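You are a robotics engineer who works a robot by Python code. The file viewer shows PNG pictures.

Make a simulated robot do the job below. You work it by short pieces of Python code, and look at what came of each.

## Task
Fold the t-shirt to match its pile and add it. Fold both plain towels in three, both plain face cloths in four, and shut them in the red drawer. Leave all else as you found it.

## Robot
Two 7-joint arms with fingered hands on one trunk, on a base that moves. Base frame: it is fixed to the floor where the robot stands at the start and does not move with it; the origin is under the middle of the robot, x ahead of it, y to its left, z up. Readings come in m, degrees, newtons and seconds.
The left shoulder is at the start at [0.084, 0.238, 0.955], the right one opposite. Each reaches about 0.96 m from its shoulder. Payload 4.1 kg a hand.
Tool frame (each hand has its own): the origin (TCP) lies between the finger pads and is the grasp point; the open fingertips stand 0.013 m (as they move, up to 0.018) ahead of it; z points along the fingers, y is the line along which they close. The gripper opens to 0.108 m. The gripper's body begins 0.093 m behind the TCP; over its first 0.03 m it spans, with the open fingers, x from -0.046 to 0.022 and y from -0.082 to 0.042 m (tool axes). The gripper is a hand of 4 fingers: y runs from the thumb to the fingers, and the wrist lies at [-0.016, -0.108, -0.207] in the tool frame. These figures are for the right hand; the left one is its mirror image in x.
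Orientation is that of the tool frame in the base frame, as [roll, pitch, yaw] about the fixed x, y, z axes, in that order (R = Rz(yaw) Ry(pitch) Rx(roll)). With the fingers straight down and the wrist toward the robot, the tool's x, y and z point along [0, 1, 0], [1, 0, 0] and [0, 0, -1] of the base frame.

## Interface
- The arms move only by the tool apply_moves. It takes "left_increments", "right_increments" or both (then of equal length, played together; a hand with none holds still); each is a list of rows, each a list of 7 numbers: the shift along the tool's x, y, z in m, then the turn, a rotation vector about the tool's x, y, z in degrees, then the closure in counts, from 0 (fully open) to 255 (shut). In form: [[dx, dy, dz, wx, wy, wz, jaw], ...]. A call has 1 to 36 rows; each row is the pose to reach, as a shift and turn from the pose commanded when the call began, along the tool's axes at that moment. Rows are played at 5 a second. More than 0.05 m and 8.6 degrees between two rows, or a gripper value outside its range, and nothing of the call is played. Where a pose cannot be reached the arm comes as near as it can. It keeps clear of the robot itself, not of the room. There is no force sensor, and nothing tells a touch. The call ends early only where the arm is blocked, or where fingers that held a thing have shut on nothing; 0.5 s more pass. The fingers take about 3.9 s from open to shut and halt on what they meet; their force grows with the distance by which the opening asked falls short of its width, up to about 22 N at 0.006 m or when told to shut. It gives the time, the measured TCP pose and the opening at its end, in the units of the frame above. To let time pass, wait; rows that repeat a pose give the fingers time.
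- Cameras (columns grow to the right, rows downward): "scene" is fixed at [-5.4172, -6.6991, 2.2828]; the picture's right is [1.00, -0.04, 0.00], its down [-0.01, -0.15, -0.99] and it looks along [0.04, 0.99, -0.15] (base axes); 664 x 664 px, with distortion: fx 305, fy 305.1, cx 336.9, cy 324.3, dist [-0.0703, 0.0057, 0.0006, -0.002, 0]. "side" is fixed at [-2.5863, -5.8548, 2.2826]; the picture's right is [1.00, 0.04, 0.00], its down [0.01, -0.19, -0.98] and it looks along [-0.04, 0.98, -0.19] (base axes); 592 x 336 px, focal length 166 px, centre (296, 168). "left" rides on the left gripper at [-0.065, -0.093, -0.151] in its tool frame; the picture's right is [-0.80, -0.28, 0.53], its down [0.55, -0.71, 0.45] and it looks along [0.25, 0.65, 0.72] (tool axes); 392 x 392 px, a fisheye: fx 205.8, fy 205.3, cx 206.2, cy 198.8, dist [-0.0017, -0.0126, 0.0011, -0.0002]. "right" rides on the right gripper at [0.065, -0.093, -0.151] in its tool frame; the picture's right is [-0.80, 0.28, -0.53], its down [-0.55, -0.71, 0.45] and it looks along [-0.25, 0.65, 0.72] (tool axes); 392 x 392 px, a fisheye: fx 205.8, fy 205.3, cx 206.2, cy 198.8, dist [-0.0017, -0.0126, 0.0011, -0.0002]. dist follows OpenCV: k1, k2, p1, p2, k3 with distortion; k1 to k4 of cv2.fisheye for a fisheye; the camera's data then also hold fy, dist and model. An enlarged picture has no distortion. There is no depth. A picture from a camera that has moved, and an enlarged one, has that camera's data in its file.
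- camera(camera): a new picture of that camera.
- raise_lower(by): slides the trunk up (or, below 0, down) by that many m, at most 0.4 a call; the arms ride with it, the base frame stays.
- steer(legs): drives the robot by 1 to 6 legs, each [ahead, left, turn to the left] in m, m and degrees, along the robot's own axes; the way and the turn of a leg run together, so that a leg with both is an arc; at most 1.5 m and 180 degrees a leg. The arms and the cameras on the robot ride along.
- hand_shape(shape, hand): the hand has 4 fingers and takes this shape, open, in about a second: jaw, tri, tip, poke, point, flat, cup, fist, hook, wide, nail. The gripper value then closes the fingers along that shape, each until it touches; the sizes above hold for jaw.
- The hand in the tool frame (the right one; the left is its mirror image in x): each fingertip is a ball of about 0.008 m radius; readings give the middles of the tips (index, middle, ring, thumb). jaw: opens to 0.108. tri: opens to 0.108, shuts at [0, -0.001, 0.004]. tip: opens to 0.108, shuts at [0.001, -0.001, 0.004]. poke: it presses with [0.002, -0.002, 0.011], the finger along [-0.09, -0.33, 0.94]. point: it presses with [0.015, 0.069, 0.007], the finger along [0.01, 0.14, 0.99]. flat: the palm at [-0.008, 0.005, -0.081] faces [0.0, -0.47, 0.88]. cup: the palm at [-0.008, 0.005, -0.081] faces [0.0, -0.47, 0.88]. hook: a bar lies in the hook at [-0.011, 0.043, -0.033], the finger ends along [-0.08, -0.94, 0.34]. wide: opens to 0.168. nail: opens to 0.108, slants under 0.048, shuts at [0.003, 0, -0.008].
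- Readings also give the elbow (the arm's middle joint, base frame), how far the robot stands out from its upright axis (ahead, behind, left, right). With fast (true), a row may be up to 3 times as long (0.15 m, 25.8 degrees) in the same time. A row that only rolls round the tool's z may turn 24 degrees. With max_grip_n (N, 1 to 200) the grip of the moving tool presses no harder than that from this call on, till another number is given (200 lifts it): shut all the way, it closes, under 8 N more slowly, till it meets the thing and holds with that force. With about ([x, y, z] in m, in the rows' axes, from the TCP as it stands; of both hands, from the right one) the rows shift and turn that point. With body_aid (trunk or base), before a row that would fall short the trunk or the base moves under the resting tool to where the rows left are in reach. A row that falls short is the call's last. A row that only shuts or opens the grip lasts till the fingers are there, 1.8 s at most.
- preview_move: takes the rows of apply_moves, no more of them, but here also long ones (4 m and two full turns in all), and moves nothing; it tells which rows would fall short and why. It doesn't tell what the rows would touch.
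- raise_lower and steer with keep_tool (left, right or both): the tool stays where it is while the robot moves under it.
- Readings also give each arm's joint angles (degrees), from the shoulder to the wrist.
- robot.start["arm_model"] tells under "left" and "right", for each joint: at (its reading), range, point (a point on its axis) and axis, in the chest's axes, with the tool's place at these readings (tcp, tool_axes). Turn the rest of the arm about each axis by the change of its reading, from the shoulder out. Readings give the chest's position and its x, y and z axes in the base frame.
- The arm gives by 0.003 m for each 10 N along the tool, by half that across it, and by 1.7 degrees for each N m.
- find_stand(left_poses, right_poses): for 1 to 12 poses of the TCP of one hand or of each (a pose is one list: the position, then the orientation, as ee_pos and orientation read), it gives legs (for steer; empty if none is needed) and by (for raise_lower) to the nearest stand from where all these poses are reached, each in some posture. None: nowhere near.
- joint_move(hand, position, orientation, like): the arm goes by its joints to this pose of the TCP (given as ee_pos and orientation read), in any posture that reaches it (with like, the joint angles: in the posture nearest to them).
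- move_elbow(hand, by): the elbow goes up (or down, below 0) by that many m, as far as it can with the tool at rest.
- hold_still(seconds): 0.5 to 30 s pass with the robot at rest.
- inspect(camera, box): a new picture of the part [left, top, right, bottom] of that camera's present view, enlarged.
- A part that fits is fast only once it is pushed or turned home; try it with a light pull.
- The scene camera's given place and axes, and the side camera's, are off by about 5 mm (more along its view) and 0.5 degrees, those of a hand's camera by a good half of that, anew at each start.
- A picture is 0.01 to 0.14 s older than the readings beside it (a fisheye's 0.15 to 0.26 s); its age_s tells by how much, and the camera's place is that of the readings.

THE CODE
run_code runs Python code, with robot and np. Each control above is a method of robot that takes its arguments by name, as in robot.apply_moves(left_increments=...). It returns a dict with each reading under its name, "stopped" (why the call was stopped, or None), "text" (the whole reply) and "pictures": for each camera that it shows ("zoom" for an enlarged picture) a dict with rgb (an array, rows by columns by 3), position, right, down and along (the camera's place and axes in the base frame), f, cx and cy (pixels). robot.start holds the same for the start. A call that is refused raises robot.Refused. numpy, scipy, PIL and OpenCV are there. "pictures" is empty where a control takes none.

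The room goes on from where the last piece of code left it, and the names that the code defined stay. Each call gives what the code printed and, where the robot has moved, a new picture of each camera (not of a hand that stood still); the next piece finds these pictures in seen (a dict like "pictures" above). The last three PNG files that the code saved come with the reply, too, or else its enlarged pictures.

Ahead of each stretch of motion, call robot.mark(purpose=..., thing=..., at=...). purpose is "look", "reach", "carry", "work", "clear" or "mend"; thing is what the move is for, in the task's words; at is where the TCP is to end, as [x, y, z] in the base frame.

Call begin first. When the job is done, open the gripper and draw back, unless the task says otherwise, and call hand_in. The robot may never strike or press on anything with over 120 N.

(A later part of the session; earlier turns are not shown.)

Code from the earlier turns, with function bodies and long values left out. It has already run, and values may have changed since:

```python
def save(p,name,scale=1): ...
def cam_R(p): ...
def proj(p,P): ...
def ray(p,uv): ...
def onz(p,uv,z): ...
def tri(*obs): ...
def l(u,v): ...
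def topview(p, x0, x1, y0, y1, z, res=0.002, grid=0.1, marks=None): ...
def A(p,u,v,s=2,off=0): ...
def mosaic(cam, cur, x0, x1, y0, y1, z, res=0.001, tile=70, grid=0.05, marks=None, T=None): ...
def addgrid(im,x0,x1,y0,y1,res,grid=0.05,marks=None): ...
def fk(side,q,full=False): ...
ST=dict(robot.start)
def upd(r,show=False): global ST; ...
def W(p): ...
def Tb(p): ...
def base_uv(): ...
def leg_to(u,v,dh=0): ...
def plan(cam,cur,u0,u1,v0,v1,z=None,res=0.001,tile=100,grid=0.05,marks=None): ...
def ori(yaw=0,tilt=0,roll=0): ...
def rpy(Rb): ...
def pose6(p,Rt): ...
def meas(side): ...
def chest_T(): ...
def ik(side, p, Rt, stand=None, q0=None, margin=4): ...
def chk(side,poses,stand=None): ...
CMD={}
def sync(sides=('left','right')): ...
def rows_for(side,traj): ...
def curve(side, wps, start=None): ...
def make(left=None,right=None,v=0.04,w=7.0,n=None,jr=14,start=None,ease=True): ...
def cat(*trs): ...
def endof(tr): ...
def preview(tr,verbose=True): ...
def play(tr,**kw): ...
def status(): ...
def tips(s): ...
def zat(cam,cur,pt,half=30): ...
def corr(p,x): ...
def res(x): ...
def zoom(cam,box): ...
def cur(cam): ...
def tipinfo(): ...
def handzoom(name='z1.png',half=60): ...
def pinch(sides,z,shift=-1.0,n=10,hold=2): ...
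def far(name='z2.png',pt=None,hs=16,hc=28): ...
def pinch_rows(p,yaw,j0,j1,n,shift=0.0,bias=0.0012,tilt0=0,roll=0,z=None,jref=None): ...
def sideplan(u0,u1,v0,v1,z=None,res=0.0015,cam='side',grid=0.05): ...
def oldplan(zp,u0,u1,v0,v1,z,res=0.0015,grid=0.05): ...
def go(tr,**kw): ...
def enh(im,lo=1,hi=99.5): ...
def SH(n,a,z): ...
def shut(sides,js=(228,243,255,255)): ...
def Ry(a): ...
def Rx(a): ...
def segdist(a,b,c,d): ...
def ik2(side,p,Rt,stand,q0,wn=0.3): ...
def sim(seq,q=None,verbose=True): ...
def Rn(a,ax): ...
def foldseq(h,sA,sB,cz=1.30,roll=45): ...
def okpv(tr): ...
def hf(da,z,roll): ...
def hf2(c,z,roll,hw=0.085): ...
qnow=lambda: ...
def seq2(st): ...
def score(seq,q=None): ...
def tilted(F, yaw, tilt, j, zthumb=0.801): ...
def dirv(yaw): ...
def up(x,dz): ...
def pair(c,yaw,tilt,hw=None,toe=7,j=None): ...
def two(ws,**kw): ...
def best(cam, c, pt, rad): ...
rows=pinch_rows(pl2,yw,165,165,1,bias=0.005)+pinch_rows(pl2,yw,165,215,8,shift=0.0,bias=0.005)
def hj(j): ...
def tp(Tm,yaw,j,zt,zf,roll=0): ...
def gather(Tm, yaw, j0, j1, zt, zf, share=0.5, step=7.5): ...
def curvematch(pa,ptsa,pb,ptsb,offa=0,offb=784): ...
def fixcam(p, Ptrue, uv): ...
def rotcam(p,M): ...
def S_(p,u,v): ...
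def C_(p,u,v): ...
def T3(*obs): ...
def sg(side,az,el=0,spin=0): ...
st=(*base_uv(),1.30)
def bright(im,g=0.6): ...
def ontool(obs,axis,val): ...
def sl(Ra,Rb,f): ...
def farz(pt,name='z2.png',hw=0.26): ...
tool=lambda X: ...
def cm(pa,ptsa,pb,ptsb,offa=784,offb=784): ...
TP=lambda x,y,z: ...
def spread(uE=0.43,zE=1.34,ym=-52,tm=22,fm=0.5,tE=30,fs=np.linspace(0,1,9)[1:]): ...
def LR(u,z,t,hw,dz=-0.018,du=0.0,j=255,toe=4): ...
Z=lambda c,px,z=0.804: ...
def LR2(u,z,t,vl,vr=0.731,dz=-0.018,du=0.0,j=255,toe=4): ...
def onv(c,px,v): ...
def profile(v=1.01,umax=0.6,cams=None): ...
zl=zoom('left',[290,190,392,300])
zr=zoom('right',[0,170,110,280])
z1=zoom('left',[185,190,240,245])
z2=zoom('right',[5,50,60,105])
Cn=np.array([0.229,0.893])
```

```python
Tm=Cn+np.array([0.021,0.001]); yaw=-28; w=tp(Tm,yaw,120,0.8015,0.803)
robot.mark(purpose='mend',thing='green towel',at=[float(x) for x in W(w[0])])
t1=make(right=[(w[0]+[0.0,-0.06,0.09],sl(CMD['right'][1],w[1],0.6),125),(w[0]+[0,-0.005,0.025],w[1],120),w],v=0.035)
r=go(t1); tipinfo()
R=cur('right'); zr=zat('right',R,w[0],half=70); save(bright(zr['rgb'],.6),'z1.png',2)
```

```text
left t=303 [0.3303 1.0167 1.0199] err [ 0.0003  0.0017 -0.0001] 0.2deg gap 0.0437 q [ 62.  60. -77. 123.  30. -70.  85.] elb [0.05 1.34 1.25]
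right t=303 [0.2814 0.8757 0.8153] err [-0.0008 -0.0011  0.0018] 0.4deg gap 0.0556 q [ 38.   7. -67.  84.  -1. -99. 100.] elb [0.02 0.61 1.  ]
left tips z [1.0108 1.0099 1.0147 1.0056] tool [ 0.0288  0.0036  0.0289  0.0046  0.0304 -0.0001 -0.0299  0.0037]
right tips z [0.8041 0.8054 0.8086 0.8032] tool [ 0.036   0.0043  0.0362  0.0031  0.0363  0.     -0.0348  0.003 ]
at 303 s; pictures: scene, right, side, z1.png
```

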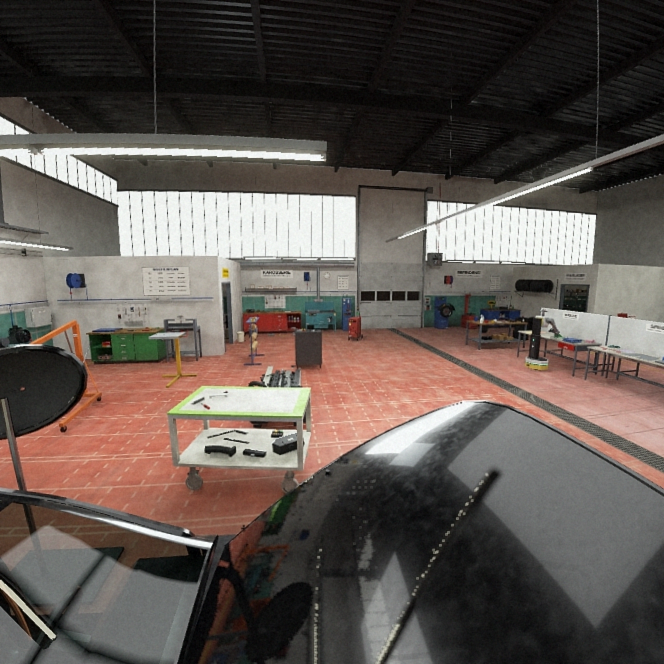

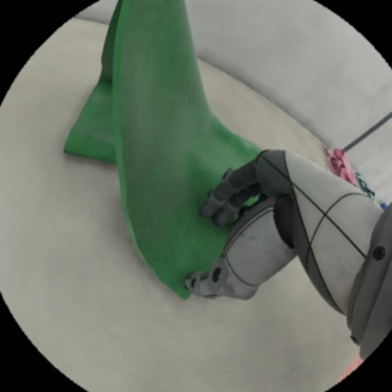

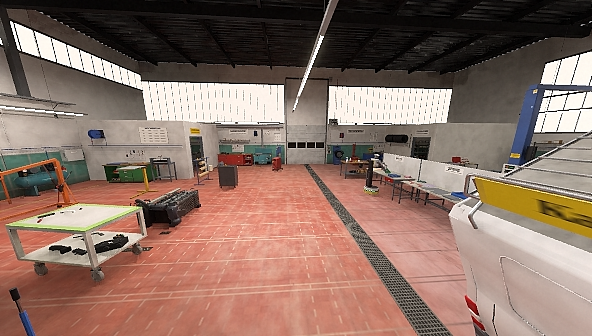

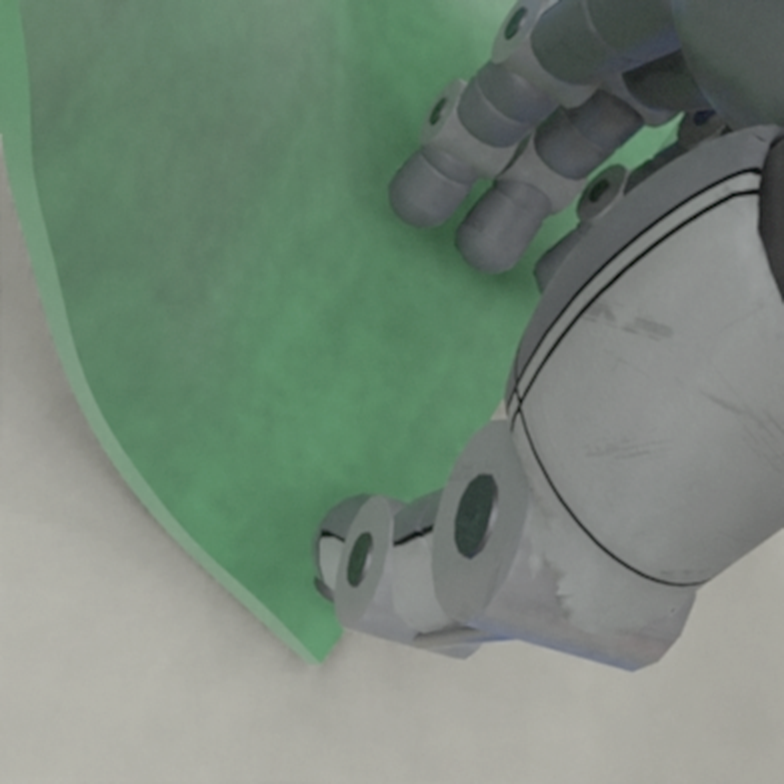

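```python
rows=gather(Tm,yaw,120,208,0.8008,0.8022,share=0.55,step=8)
r=go({'right':rows}); tipinfo()
R=cur('right'); zr=zat('right',R,meas('right')[0],half=60); save(bright(zr['rgb'],.6),'z1.png',2)
```

```text
Traceback (most recent call last):
  File "code134", line 1, in <module>
    rows=gather(Tm,yaw,120,208,0.8008,0.8022,share=0.55,step=8)
  File "code77", line 9, in gather
    n=int(np.ceil((j1-j0)/step)); return [tp(np.array(Tm)+dirv(yaw)*share*2*(hj(j0)-hj(j)),yaw,j,zt,zf) for j in np.linspace(j0,j1,n+1)[1:]]
                                             ~~~~~~~~~~~~^~~~~~~~~~~~~~~~~~~~~~~~~~~~~~~~~
ValueError: operands could not be broadcast together with shapes (2,) (3,)
at 303 s; pictures: none, as the robot has not moved
```

```python
Tm=np.r_[Tm[:2],0]
rows=gather(Tm,yaw,120,208,0.8008,0.8022,share=0.55,step=8)
r=go({'right':rows}); tipinfo()
R=cur('right'); zr=zat('right',R,meas('right')[0],half=60); save(bright(zr['rgb'],.6),'z1.png',2)
```

```text
left t=306 [0.3307 1.0171 1.0197] err [ 0.0007  0.0021 -0.0003] 0.1deg gap 0.0426 q [ 62.  60. -77. 124.  30. -70.  85.] elb [0.05 1.34 1.25]
right t=306 [0.2833 0.8756 0.8137] err [-0.0004 -0.0004  0.001 ] 0.3deg gap 0.0164 q [ 38.   7. -69.  84.  -4. -98. 101.] elb [0.02 0.61 1.  ]
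left tips z [1.0092 1.0096 1.0145 1.0054] tool [ 0.0297  0.0051  0.0291  0.0047  0.0304 -0.0001 -0.0299  0.0037]
right tips z [0.8028 0.8038 0.8069 0.8036] tool [ 0.0138  0.0039  0.0162  0.0031  0.0132 -0.0003 -0.0078  0.0015]
at 306 s; pictures: scene, right, side, z1.png
```

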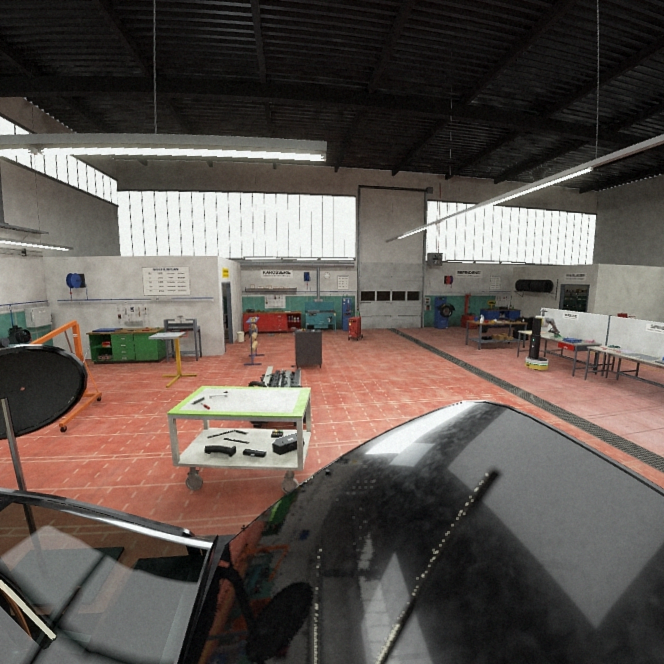

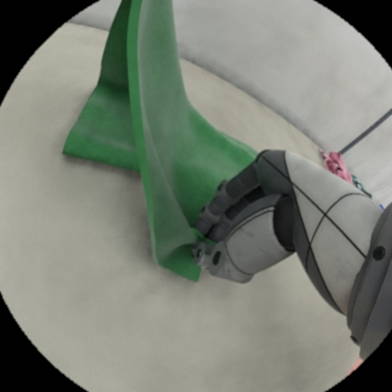

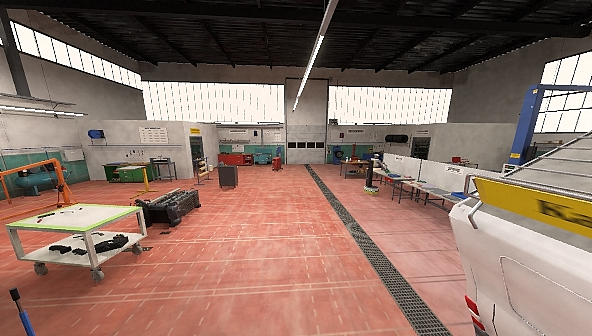

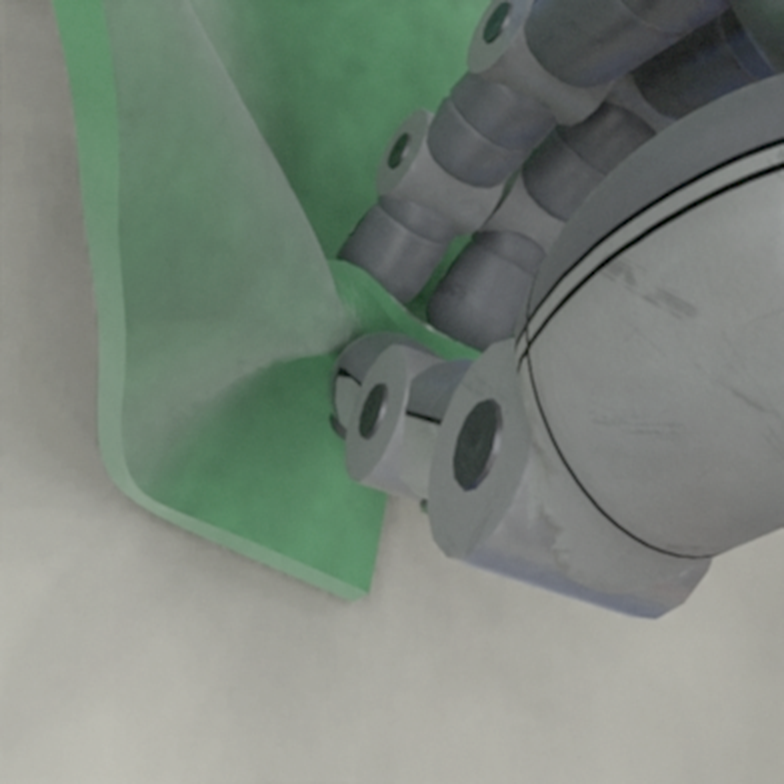

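```python
def LF(tip,t,j=150,yaw=-4):
    R_=ori(yaw,t); return (np.array(tip)-R_@[0,hj(j)-0.001,0.004],R_,j)
t1=shut(['right']); t1['left']=[CMD['left']+(150,)]*4
pr_,Rr_=CMD['right']
t2=make(left=[LF((0.363,1.015,1.018),5),LF((0.385,1.012,1.012),7),LF((0.44,1.008,1.0),10)],right=[(pr_+[0.005,-0.012,0.03],Rr_,255),((0.32,0.81,0.905),ori(-12,5),255),((0.41,0.745,0.948),ori(0,8),255)],v=0.024,start=endof(t1))
robot.mark(purpose='mend',thing='green towel',at=[float(x) for x in W([0.41,0.745,0.948])])
r=go(cat(t1,t2)); tipinfo()
L=cur('left'); R=cur('right'); save(np.hstack([bright(L['rgb'],.7),bright(R['rgb'],.7)]),'z1.png',2)
cs,cc=farz((0.40,0.86,0.90),hw=0.26)
```

```text
left t=311 [0.4116 1.0122 0.9985] err [ 0.001   0.0021 -0.0004] 0.4deg gap 0.0439 q [ 62.  54. -78. 108.  25. -61.  82.] elb [0.07 1.32 1.23]
right t=311 [0.4104 0.7441 0.9478] err [ 0.0004 -0.0009 -0.0002] 0.2deg gap 0.007 q [ 47.  33. -59.  99.  15. -76.  71.] elb [0.07 0.46 1.1 ]
left tips z [0.9914 0.9913 0.9958 0.9818] tool [ 0.0285  0.0039  0.0299  0.0043  0.0304 -0.0001 -0.0299  0.0037]
right tips z [0.9375 0.9379 0.9404 0.939 ] tool [ 0.012   0.004   0.0096  0.0032  0.0056  0.0002 -0.0033  0.0004]
at 311 s; pictures: scene, right, left, side, z1.png, z2.png
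```

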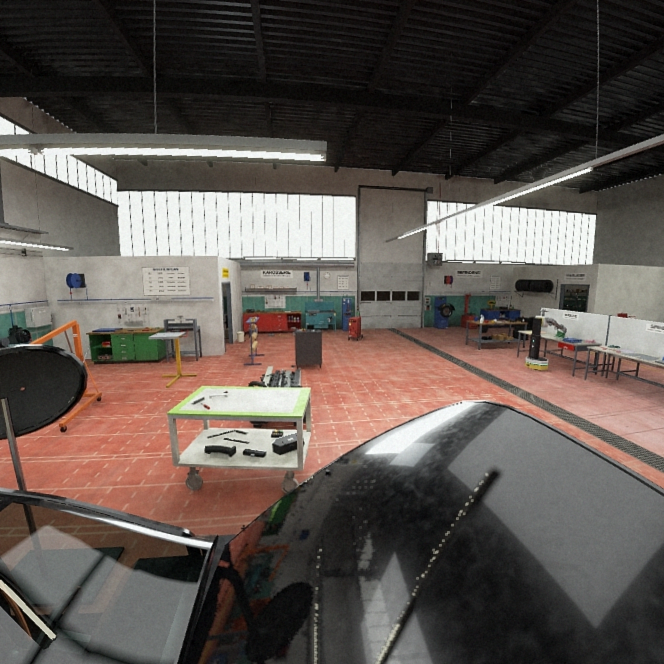

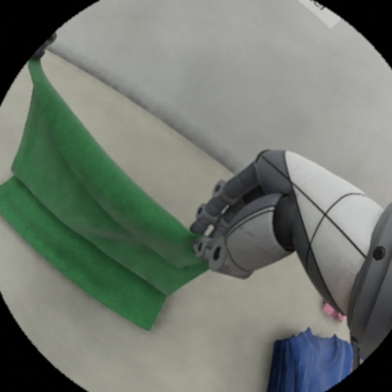

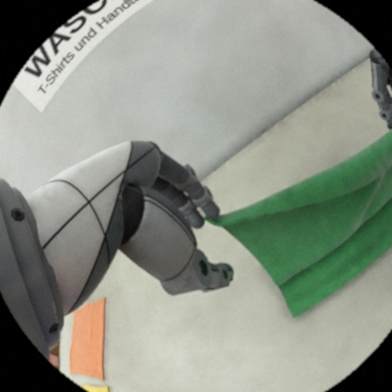

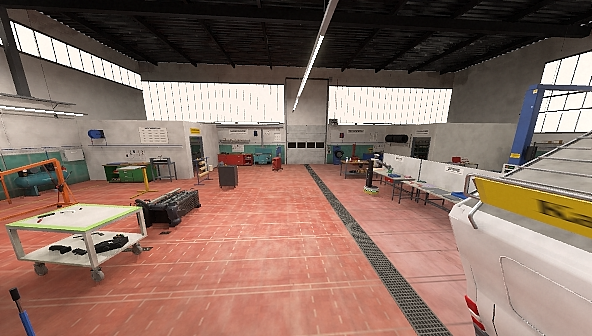

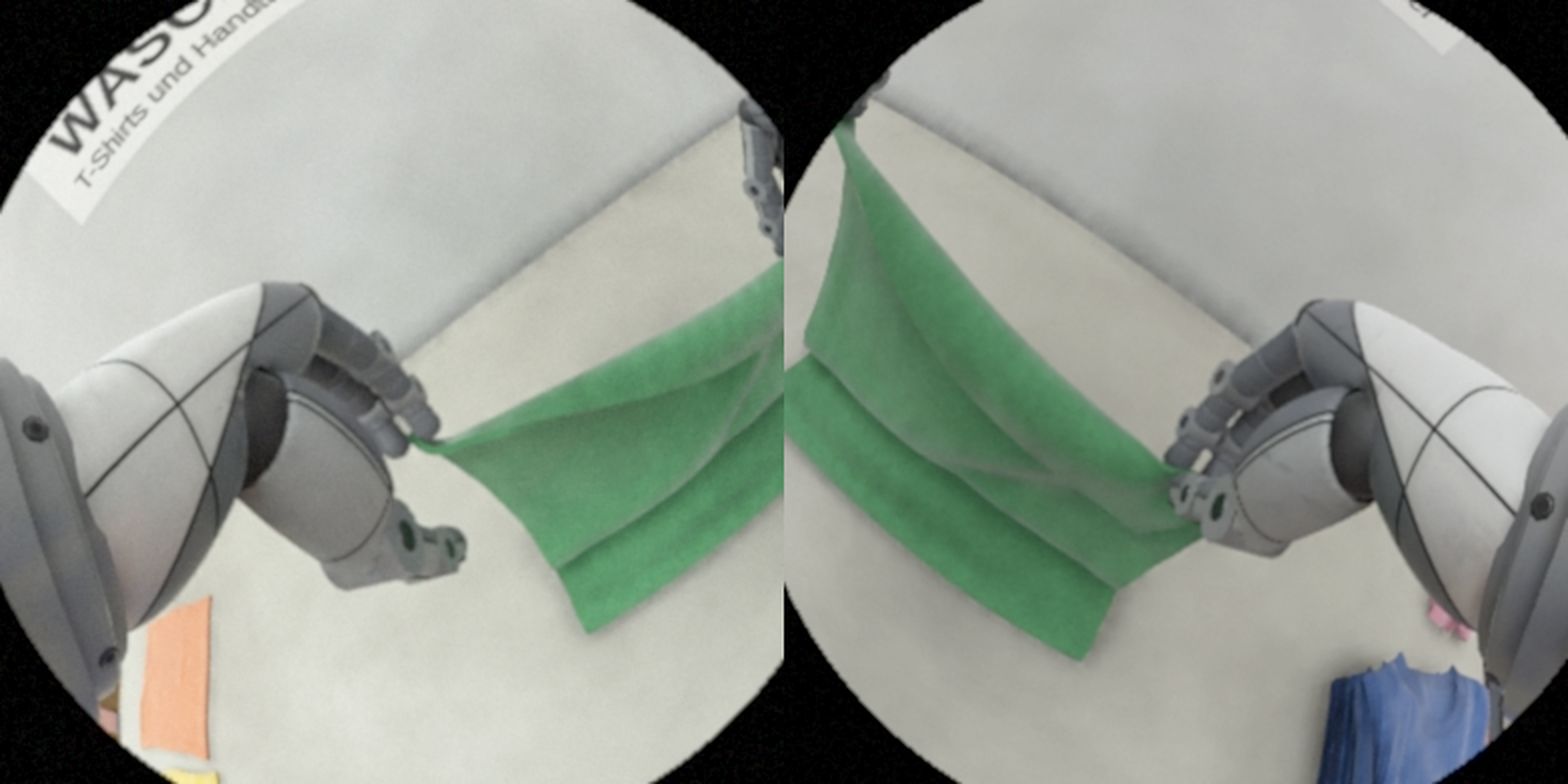

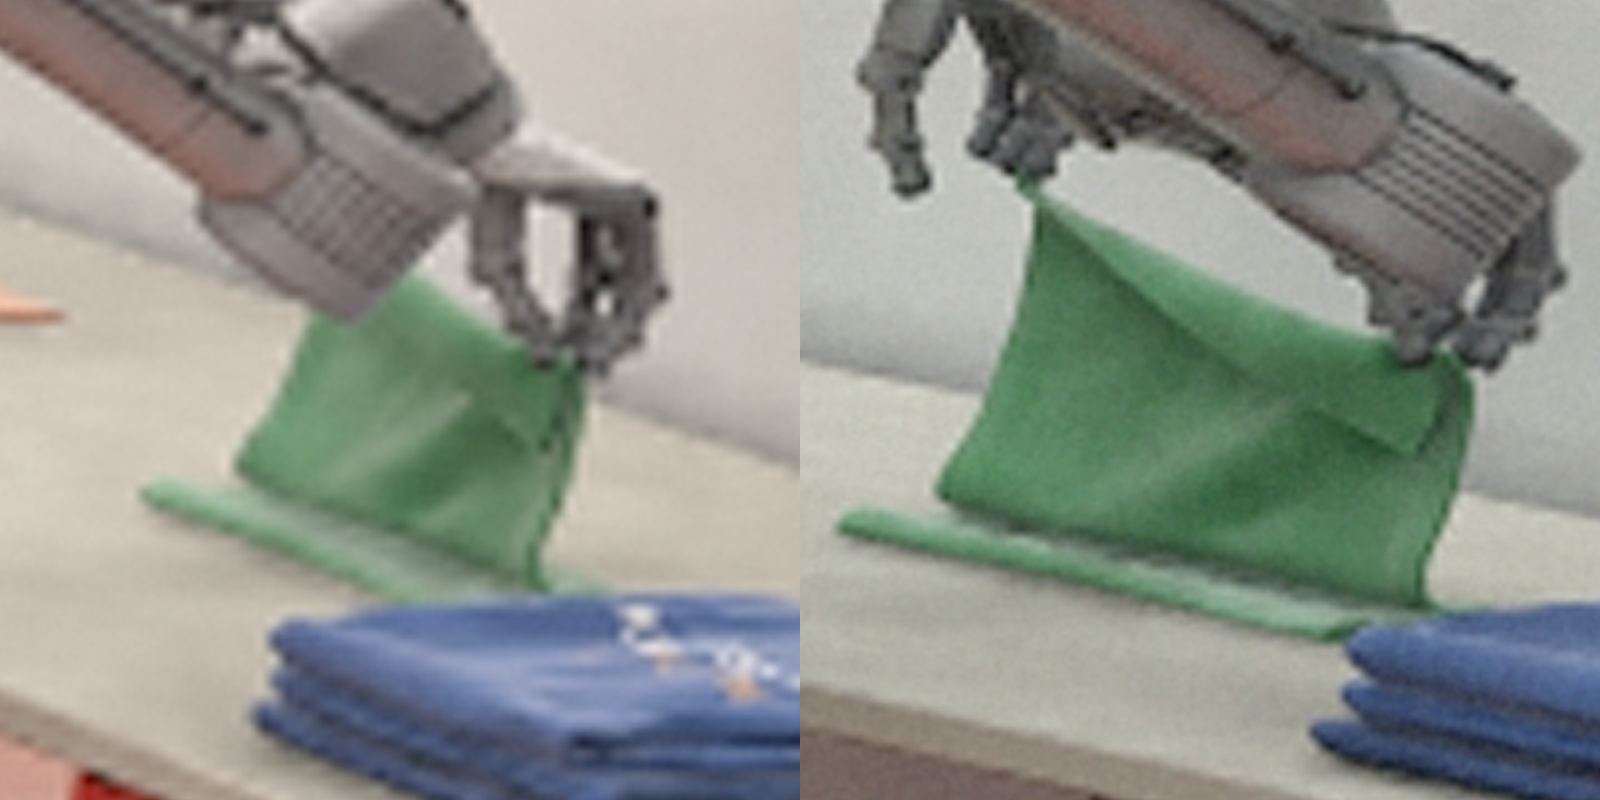

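```python
def LRm(u,z,t,dz=-0.042,du=-0.008,tr=None,vl=1.006,vr=0.737): return (LF((u,vl,z),t),(np.array([u+du,vr,z+dz]),ori(0,t if tr is None else tr),255))
ws=[LRm(0.47,1.046,12),LRm(0.527,1.024,12),LRm(0.562,0.984,12),LRm(0.552,0.958,12,dz=-0.038),LRm(0.508,0.954,10,dz=-0.036,tr=5),LRm(0.446,0.937,10,dz=-0.032,du=0.006,tr=-5),LRm(0.396,0.897,10,dz=-0.018,du=0.016,tr=-14,vl=1.008,vr=0.735)]
robot.mark(purpose='mend',thing='green towel',at=[float(x) for x in W([0.41,0.735,0.88])])
r=go(two(ws,v=0.02)); tipinfo()
L=cur('left'); R=cur('right'); save(np.hstack([bright(L['rgb'],.7),bright(R['rgb'],.7)]),'z1.png',2)
cs,cc=farz((0.42,0.86,0.86),hw=0.24)
save(np.hstack([plan('left',L,0.28,0.58,0.66,1.06,z=0.808,res=0.0005),plan('right',R,0.28,0.58,0.66,1.06,z=0.808,res=0.0005)]),'z3.png')
```

```text
left t=318 [0.3679 1.0117 0.8959] err [0.0013 0.0016 0.    ] 0.1deg gap 0.0432 q [ 50.  50. -79. 106.  10. -59.  88.] elb [0.04 1.32 1.16]
right t=318 [0.4118 0.7345 0.8788] err [-0.0002 -0.0005 -0.0002] 0.1deg gap 0.0049 q [ 52.  28. -58.  82.  38. -76.  58.] elb [0.09 0.49 1.11]
left tips z [0.8891 0.8878 0.893  0.879 ] tool [ 0.0285  0.0039  0.0299  0.0054  0.0303  0.0002 -0.0299  0.0037]
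right tips z [0.8641 0.8657 0.8696 0.8703] tool [ 0.011   0.0042  0.0105  0.0027  0.0051  0.     -0.004   0.0015]
at 319 s; pictures: scene, right, left, side, z1.png, z2.png, z3.png
```

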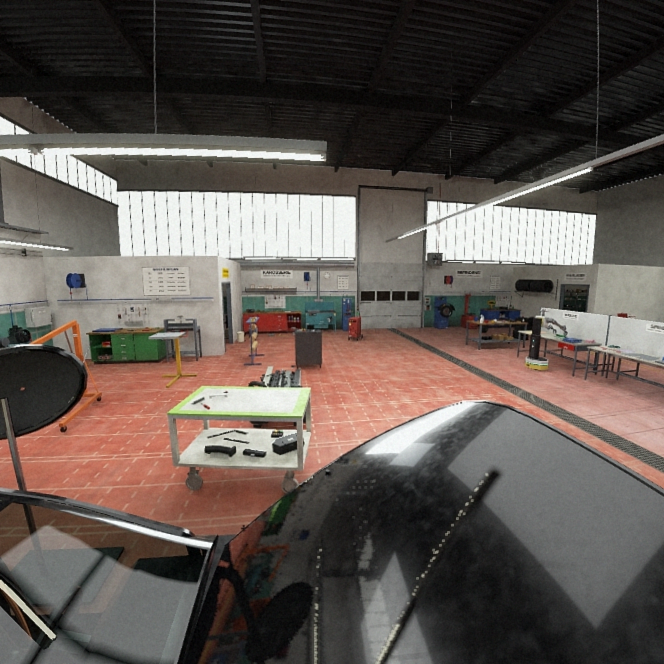

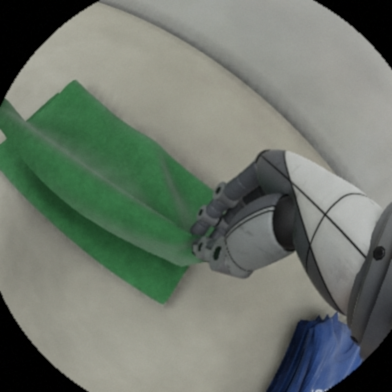

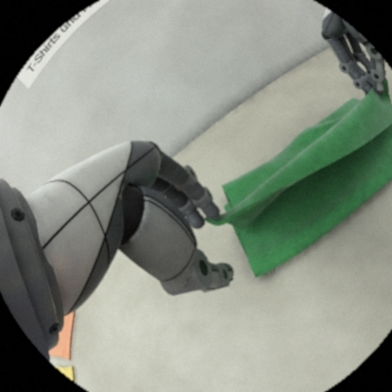

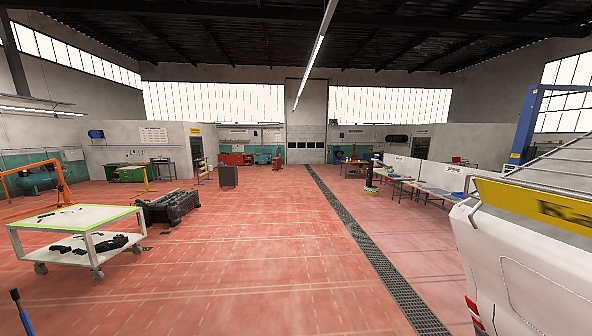

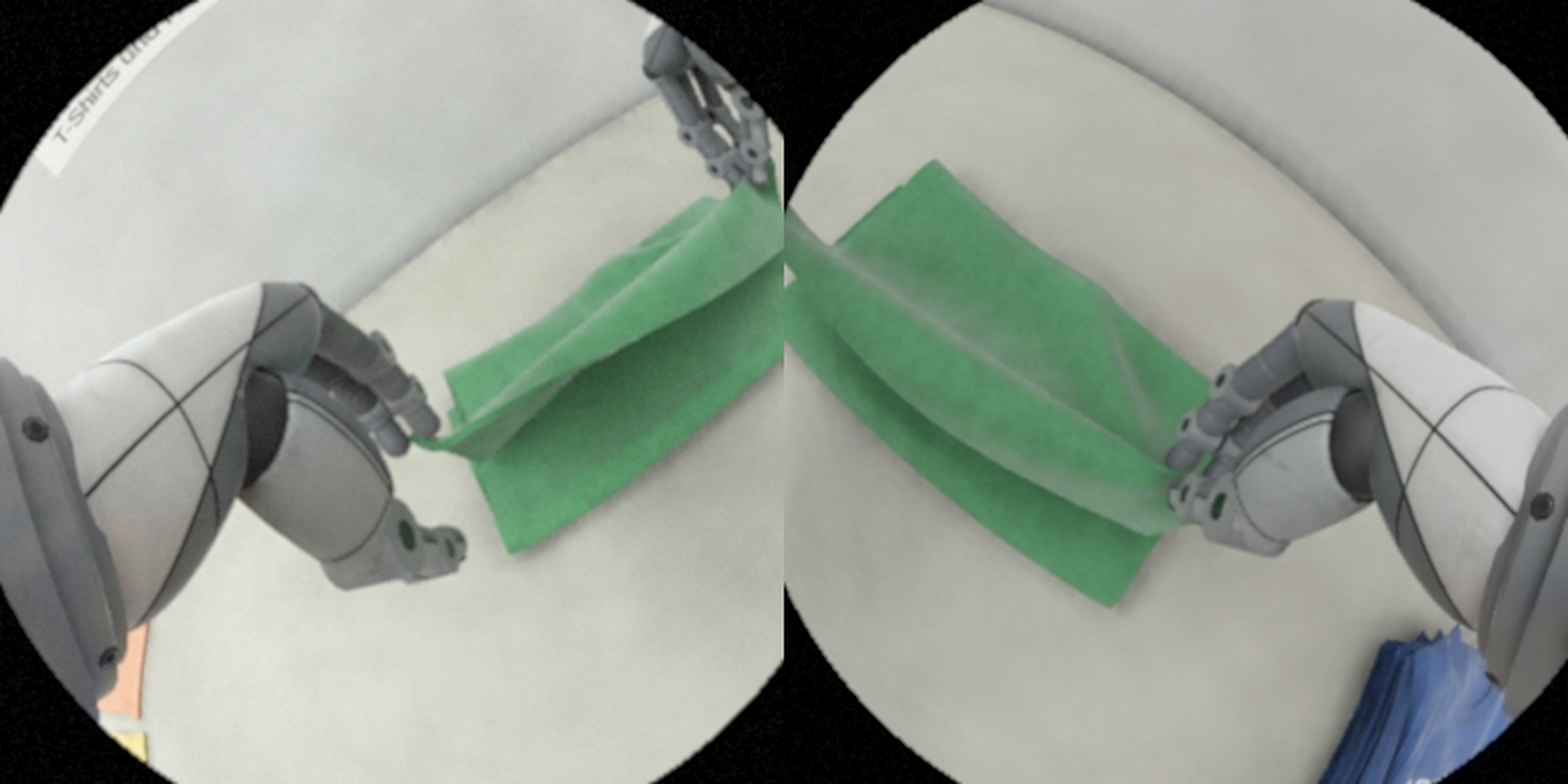

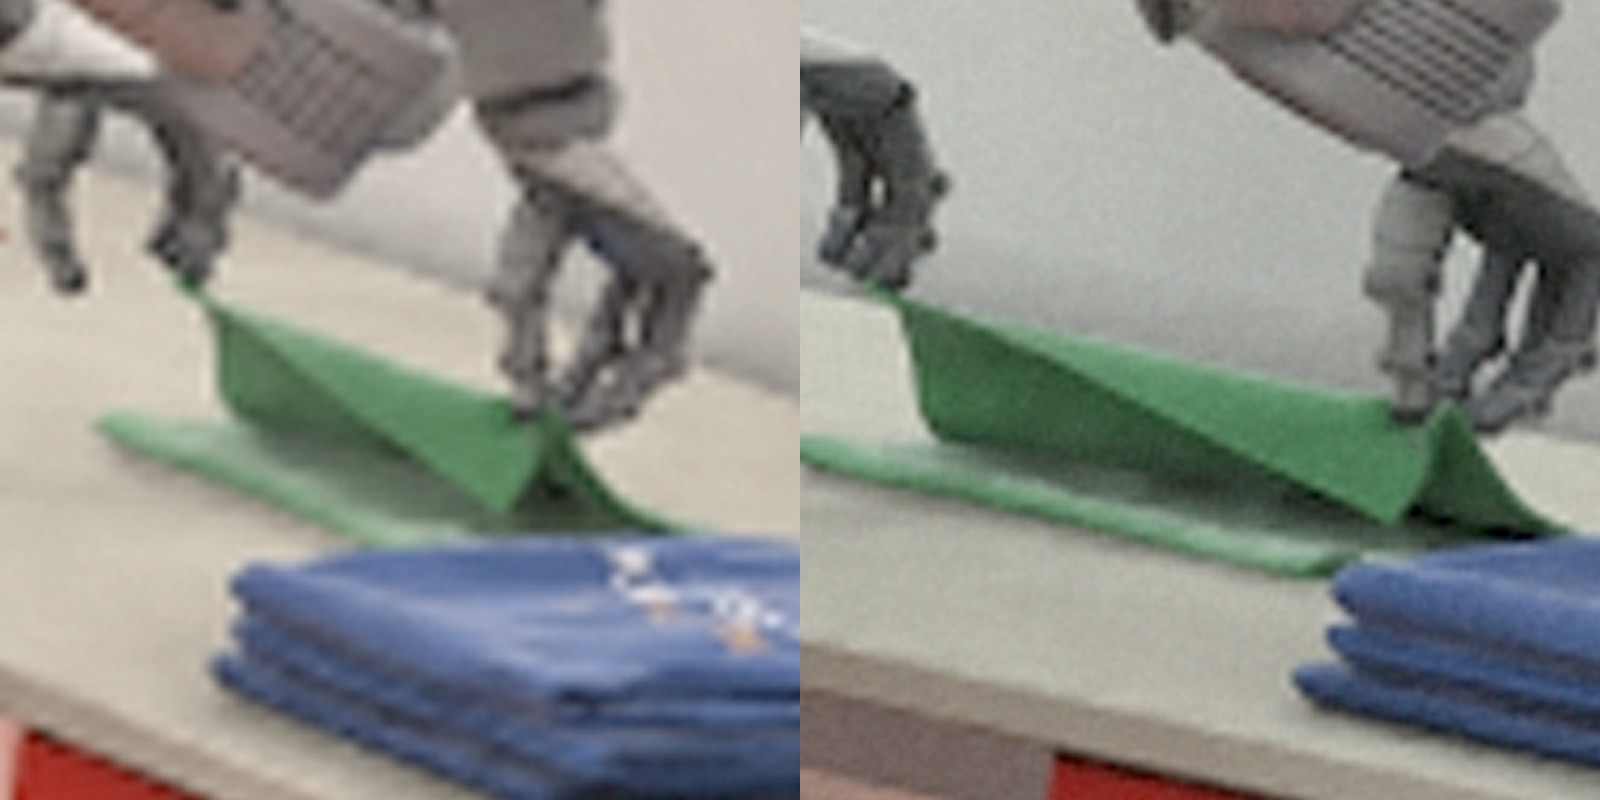

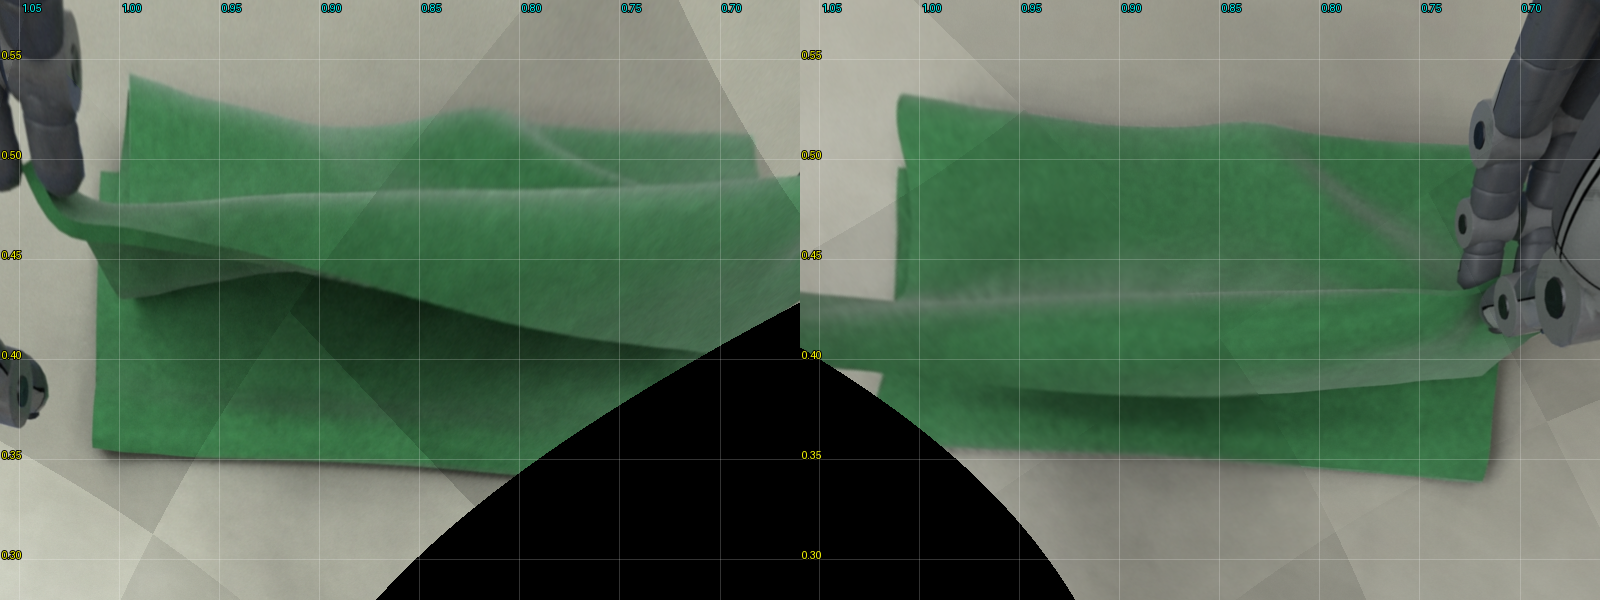

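```python
ws=[(LF((0.380,1.010,0.875),6),(np.array([0.402,0.734,0.869]),ori(0,-28),255)),(LF((0.364,1.012,0.848),3),(np.array([0.394,0.733,0.850]),ori(0,-30),255)),(LF((0.356,1.013,0.830),0),(np.array([0.390,0.733,0.836]),ori(0,-22),255))]
r=go(two(ws,v=0.012,w=5)); tipinfo()
L=cur('left'); R=cur('right'); save(np.hstack([bright(L['rgb'],.7),bright(R['rgb'],.7)]),'z1.png',2)
cs,cc=farz((0.42,0.86,0.86),hw=0.24)
save(np.hstack([plan('left',L,0.28,0.58,0.66,1.06,z=0.812,res=0.0005),plan('right',R,0.28,0.58,0.66,1.06,z=0.812,res=0.0005)]),'z3.png')
```

```text
left t=321 [0.3279 1.0176 0.8339] err [ 0.0011  0.0025 -0.0001] 0.2deg gap 0.0432 q [ 48.  49. -82. 104.  17. -58.  85.] elb [0.04 1.31 1.14]
right t=321 [0.3896 0.732  0.8365] err [-0.0004 -0.001   0.0005] 0.4deg gap 0.0047 q [ 51.  26. -59.  76.  45. -76.  55.] elb [0.09 0.51 1.1 ]
left tips z [0.822  0.8216 0.8257 0.8223] tool [ 0.0299  0.0038  0.0294  0.0043  0.0303  0.0002 -0.0299  0.0037]
right tips z [0.8204 0.8226 0.8267 0.8286] tool [ 0.011   0.0042  0.0094  0.0026  0.0051  0.     -0.004   0.0015]
at 321 s; pictures: scene, right, left, side, z1.png, z2.png, z3.png
```

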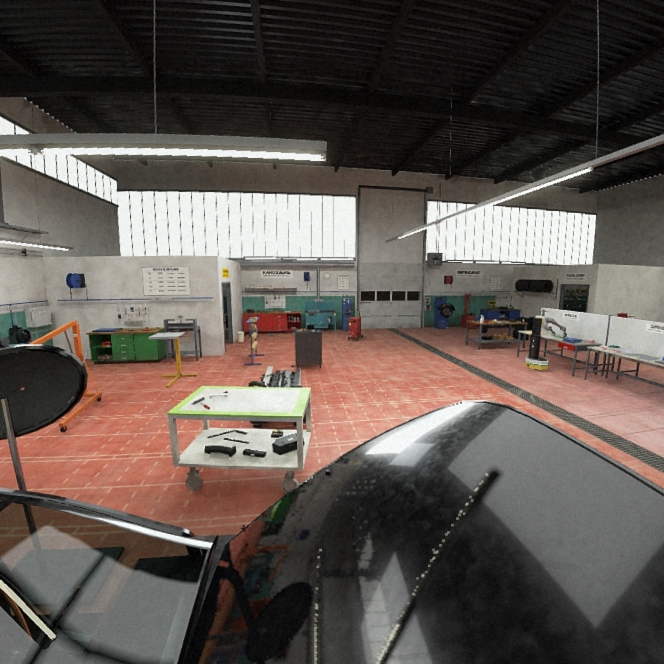

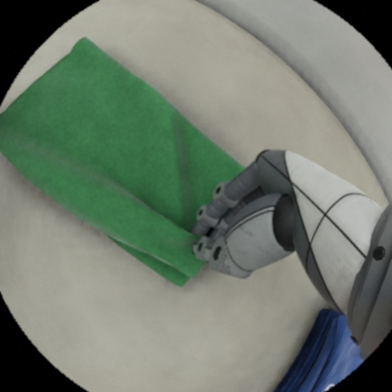

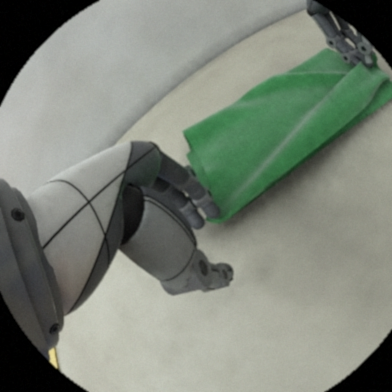

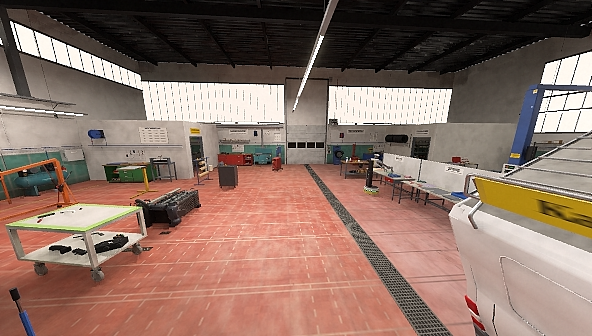

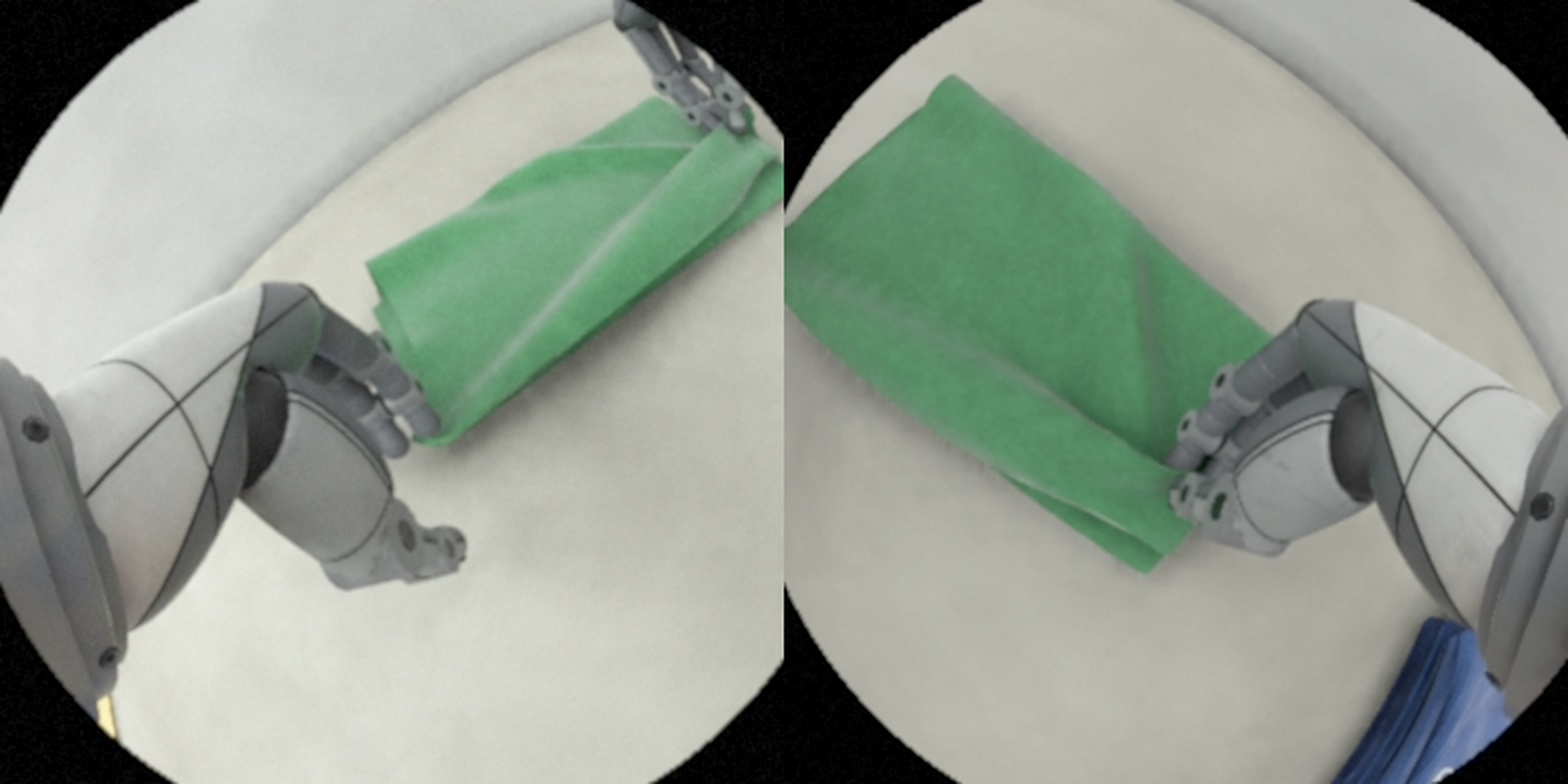

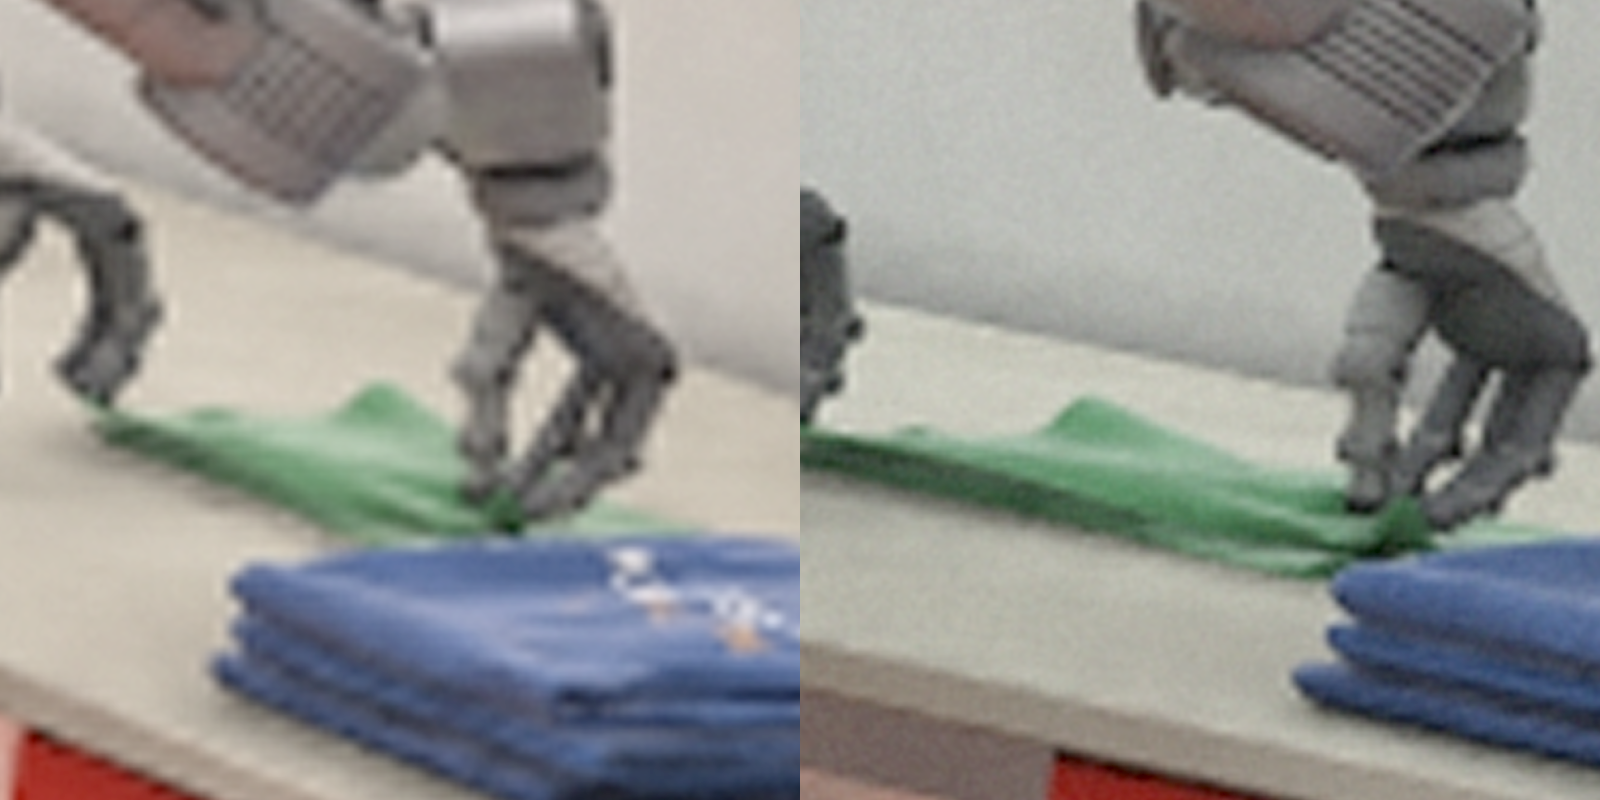

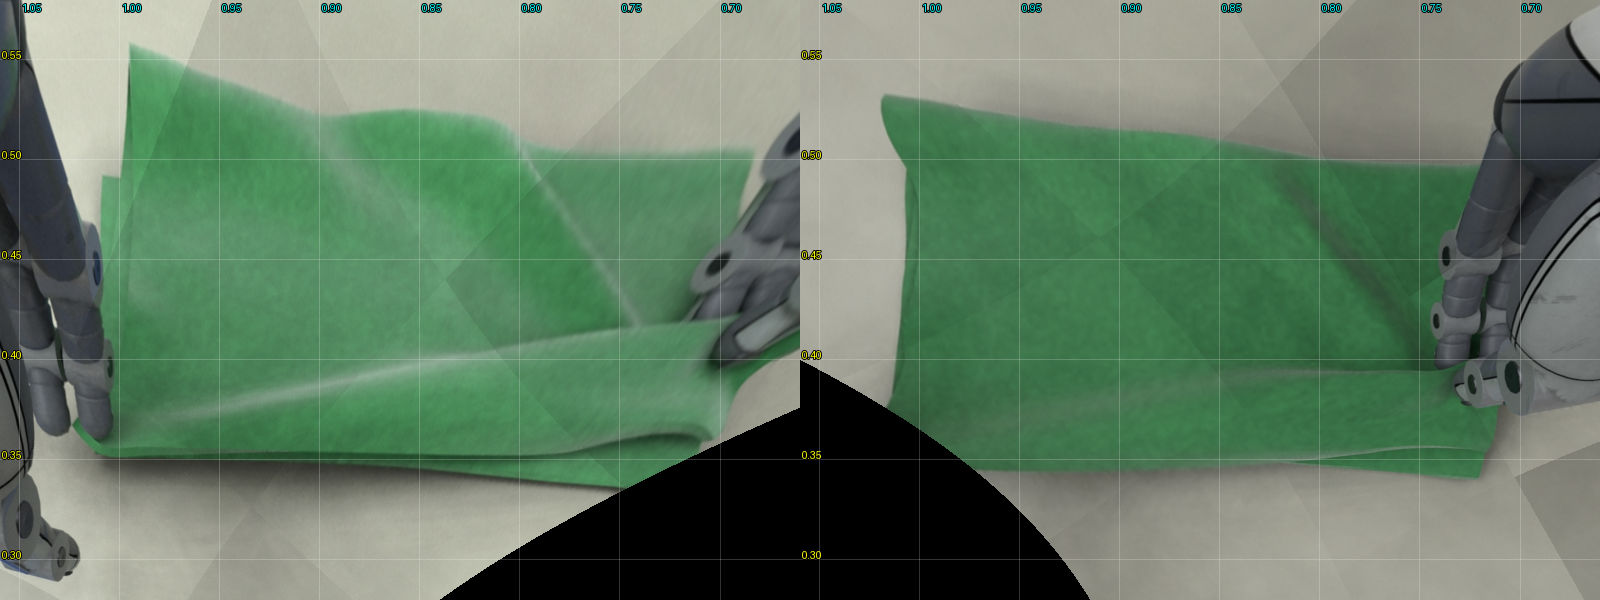

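```python
robot.mark(purpose='clear',thing='green towel',at=[float(x) for x in W([0.327,1.05,0.838])])
pl,Rl=CMD['left']
r=go(make(left=[(pl+[-0.002,0.030,0.003],Rl,130)],v=0.008))
L=cur('left'); z1=zat('left',L,tips('left')[0],half=45); save(bright(z1['rgb'],.6),'z1.png',2); tipinfo()
```

```text
left t=323 [0.3257 1.0472 0.8375] err [0.0009 0.0022 0.0005] 0.1deg gap 0.0515 q [ 48.  53. -83. 105.  18. -56.  85.] elb [0.03 1.33 1.16]
right t=323 [0.3895 0.732  0.8369] err [-0.0005 -0.001   0.0009] 0.4deg gap 0.0047 q [ 52.  26. -59.  76.  45. -76.  55.] elb [0.09 0.51 1.1 ]
left tips z [0.8252 0.8255 0.8298 0.8272] tool [ 0.0336  0.0043  0.0336  0.004   0.0334 -0.0003 -0.0355  0.0023]
right tips z [0.8208 0.823  0.8271 0.829 ] tool [ 0.011   0.0042  0.0094  0.0026  0.0051  0.     -0.004   0.0015]
at 323 s; pictures: scene, left, side, z1.png
```

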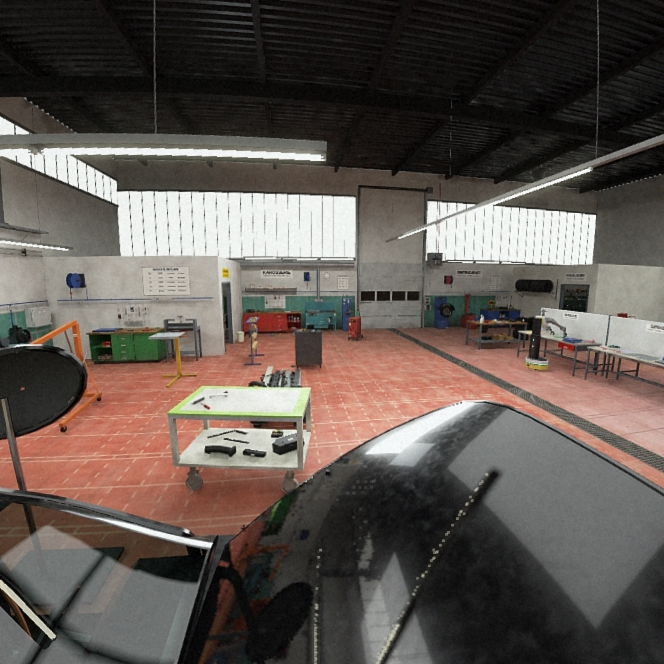

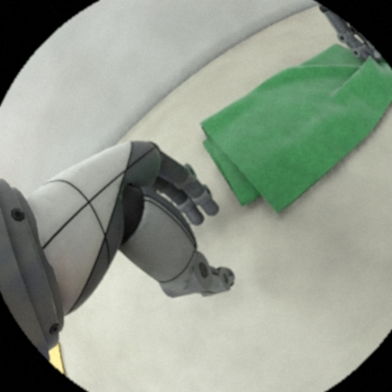

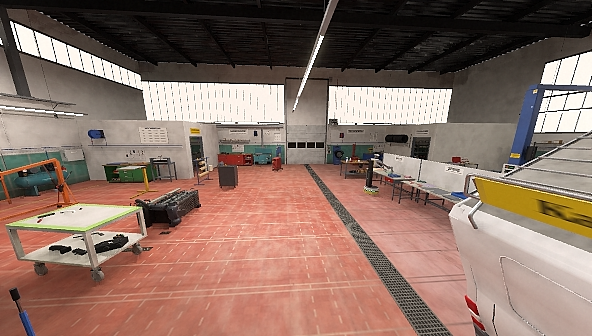

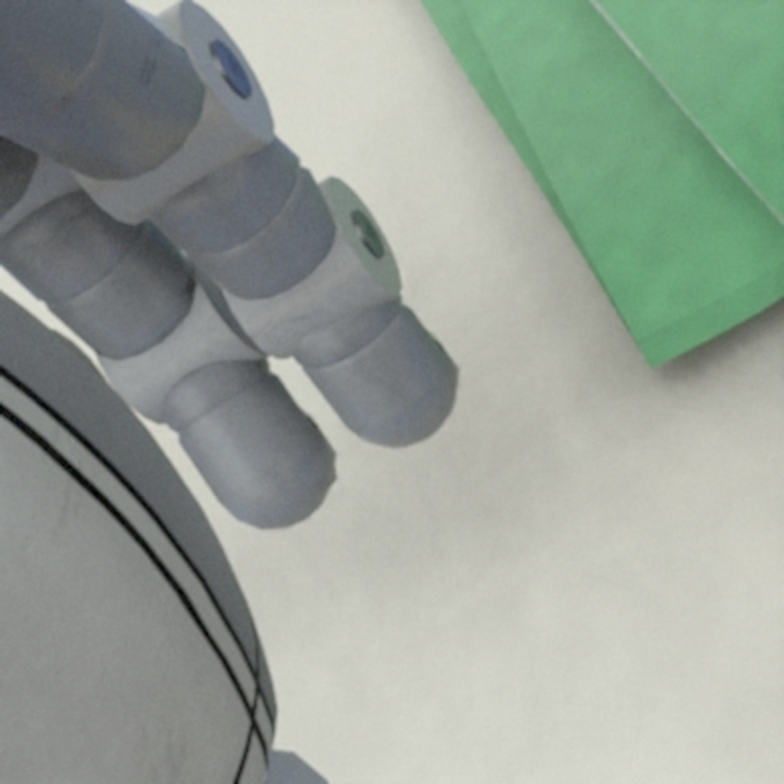

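```python
L=cur('left'); R=cur('right')
save(np.hstack([plan('left',L,0.28,0.58,0.66,1.06,z=0.810,res=0.0005),plan('right',R,0.28,0.58,0.66,1.06,z=0.810,res=0.0005)]),'z3.png')
cs,cc=farz((0.42,0.86,0.84),hw=0.24)
```

```text
at 323 s; pictures: z3.png, z2.png
```

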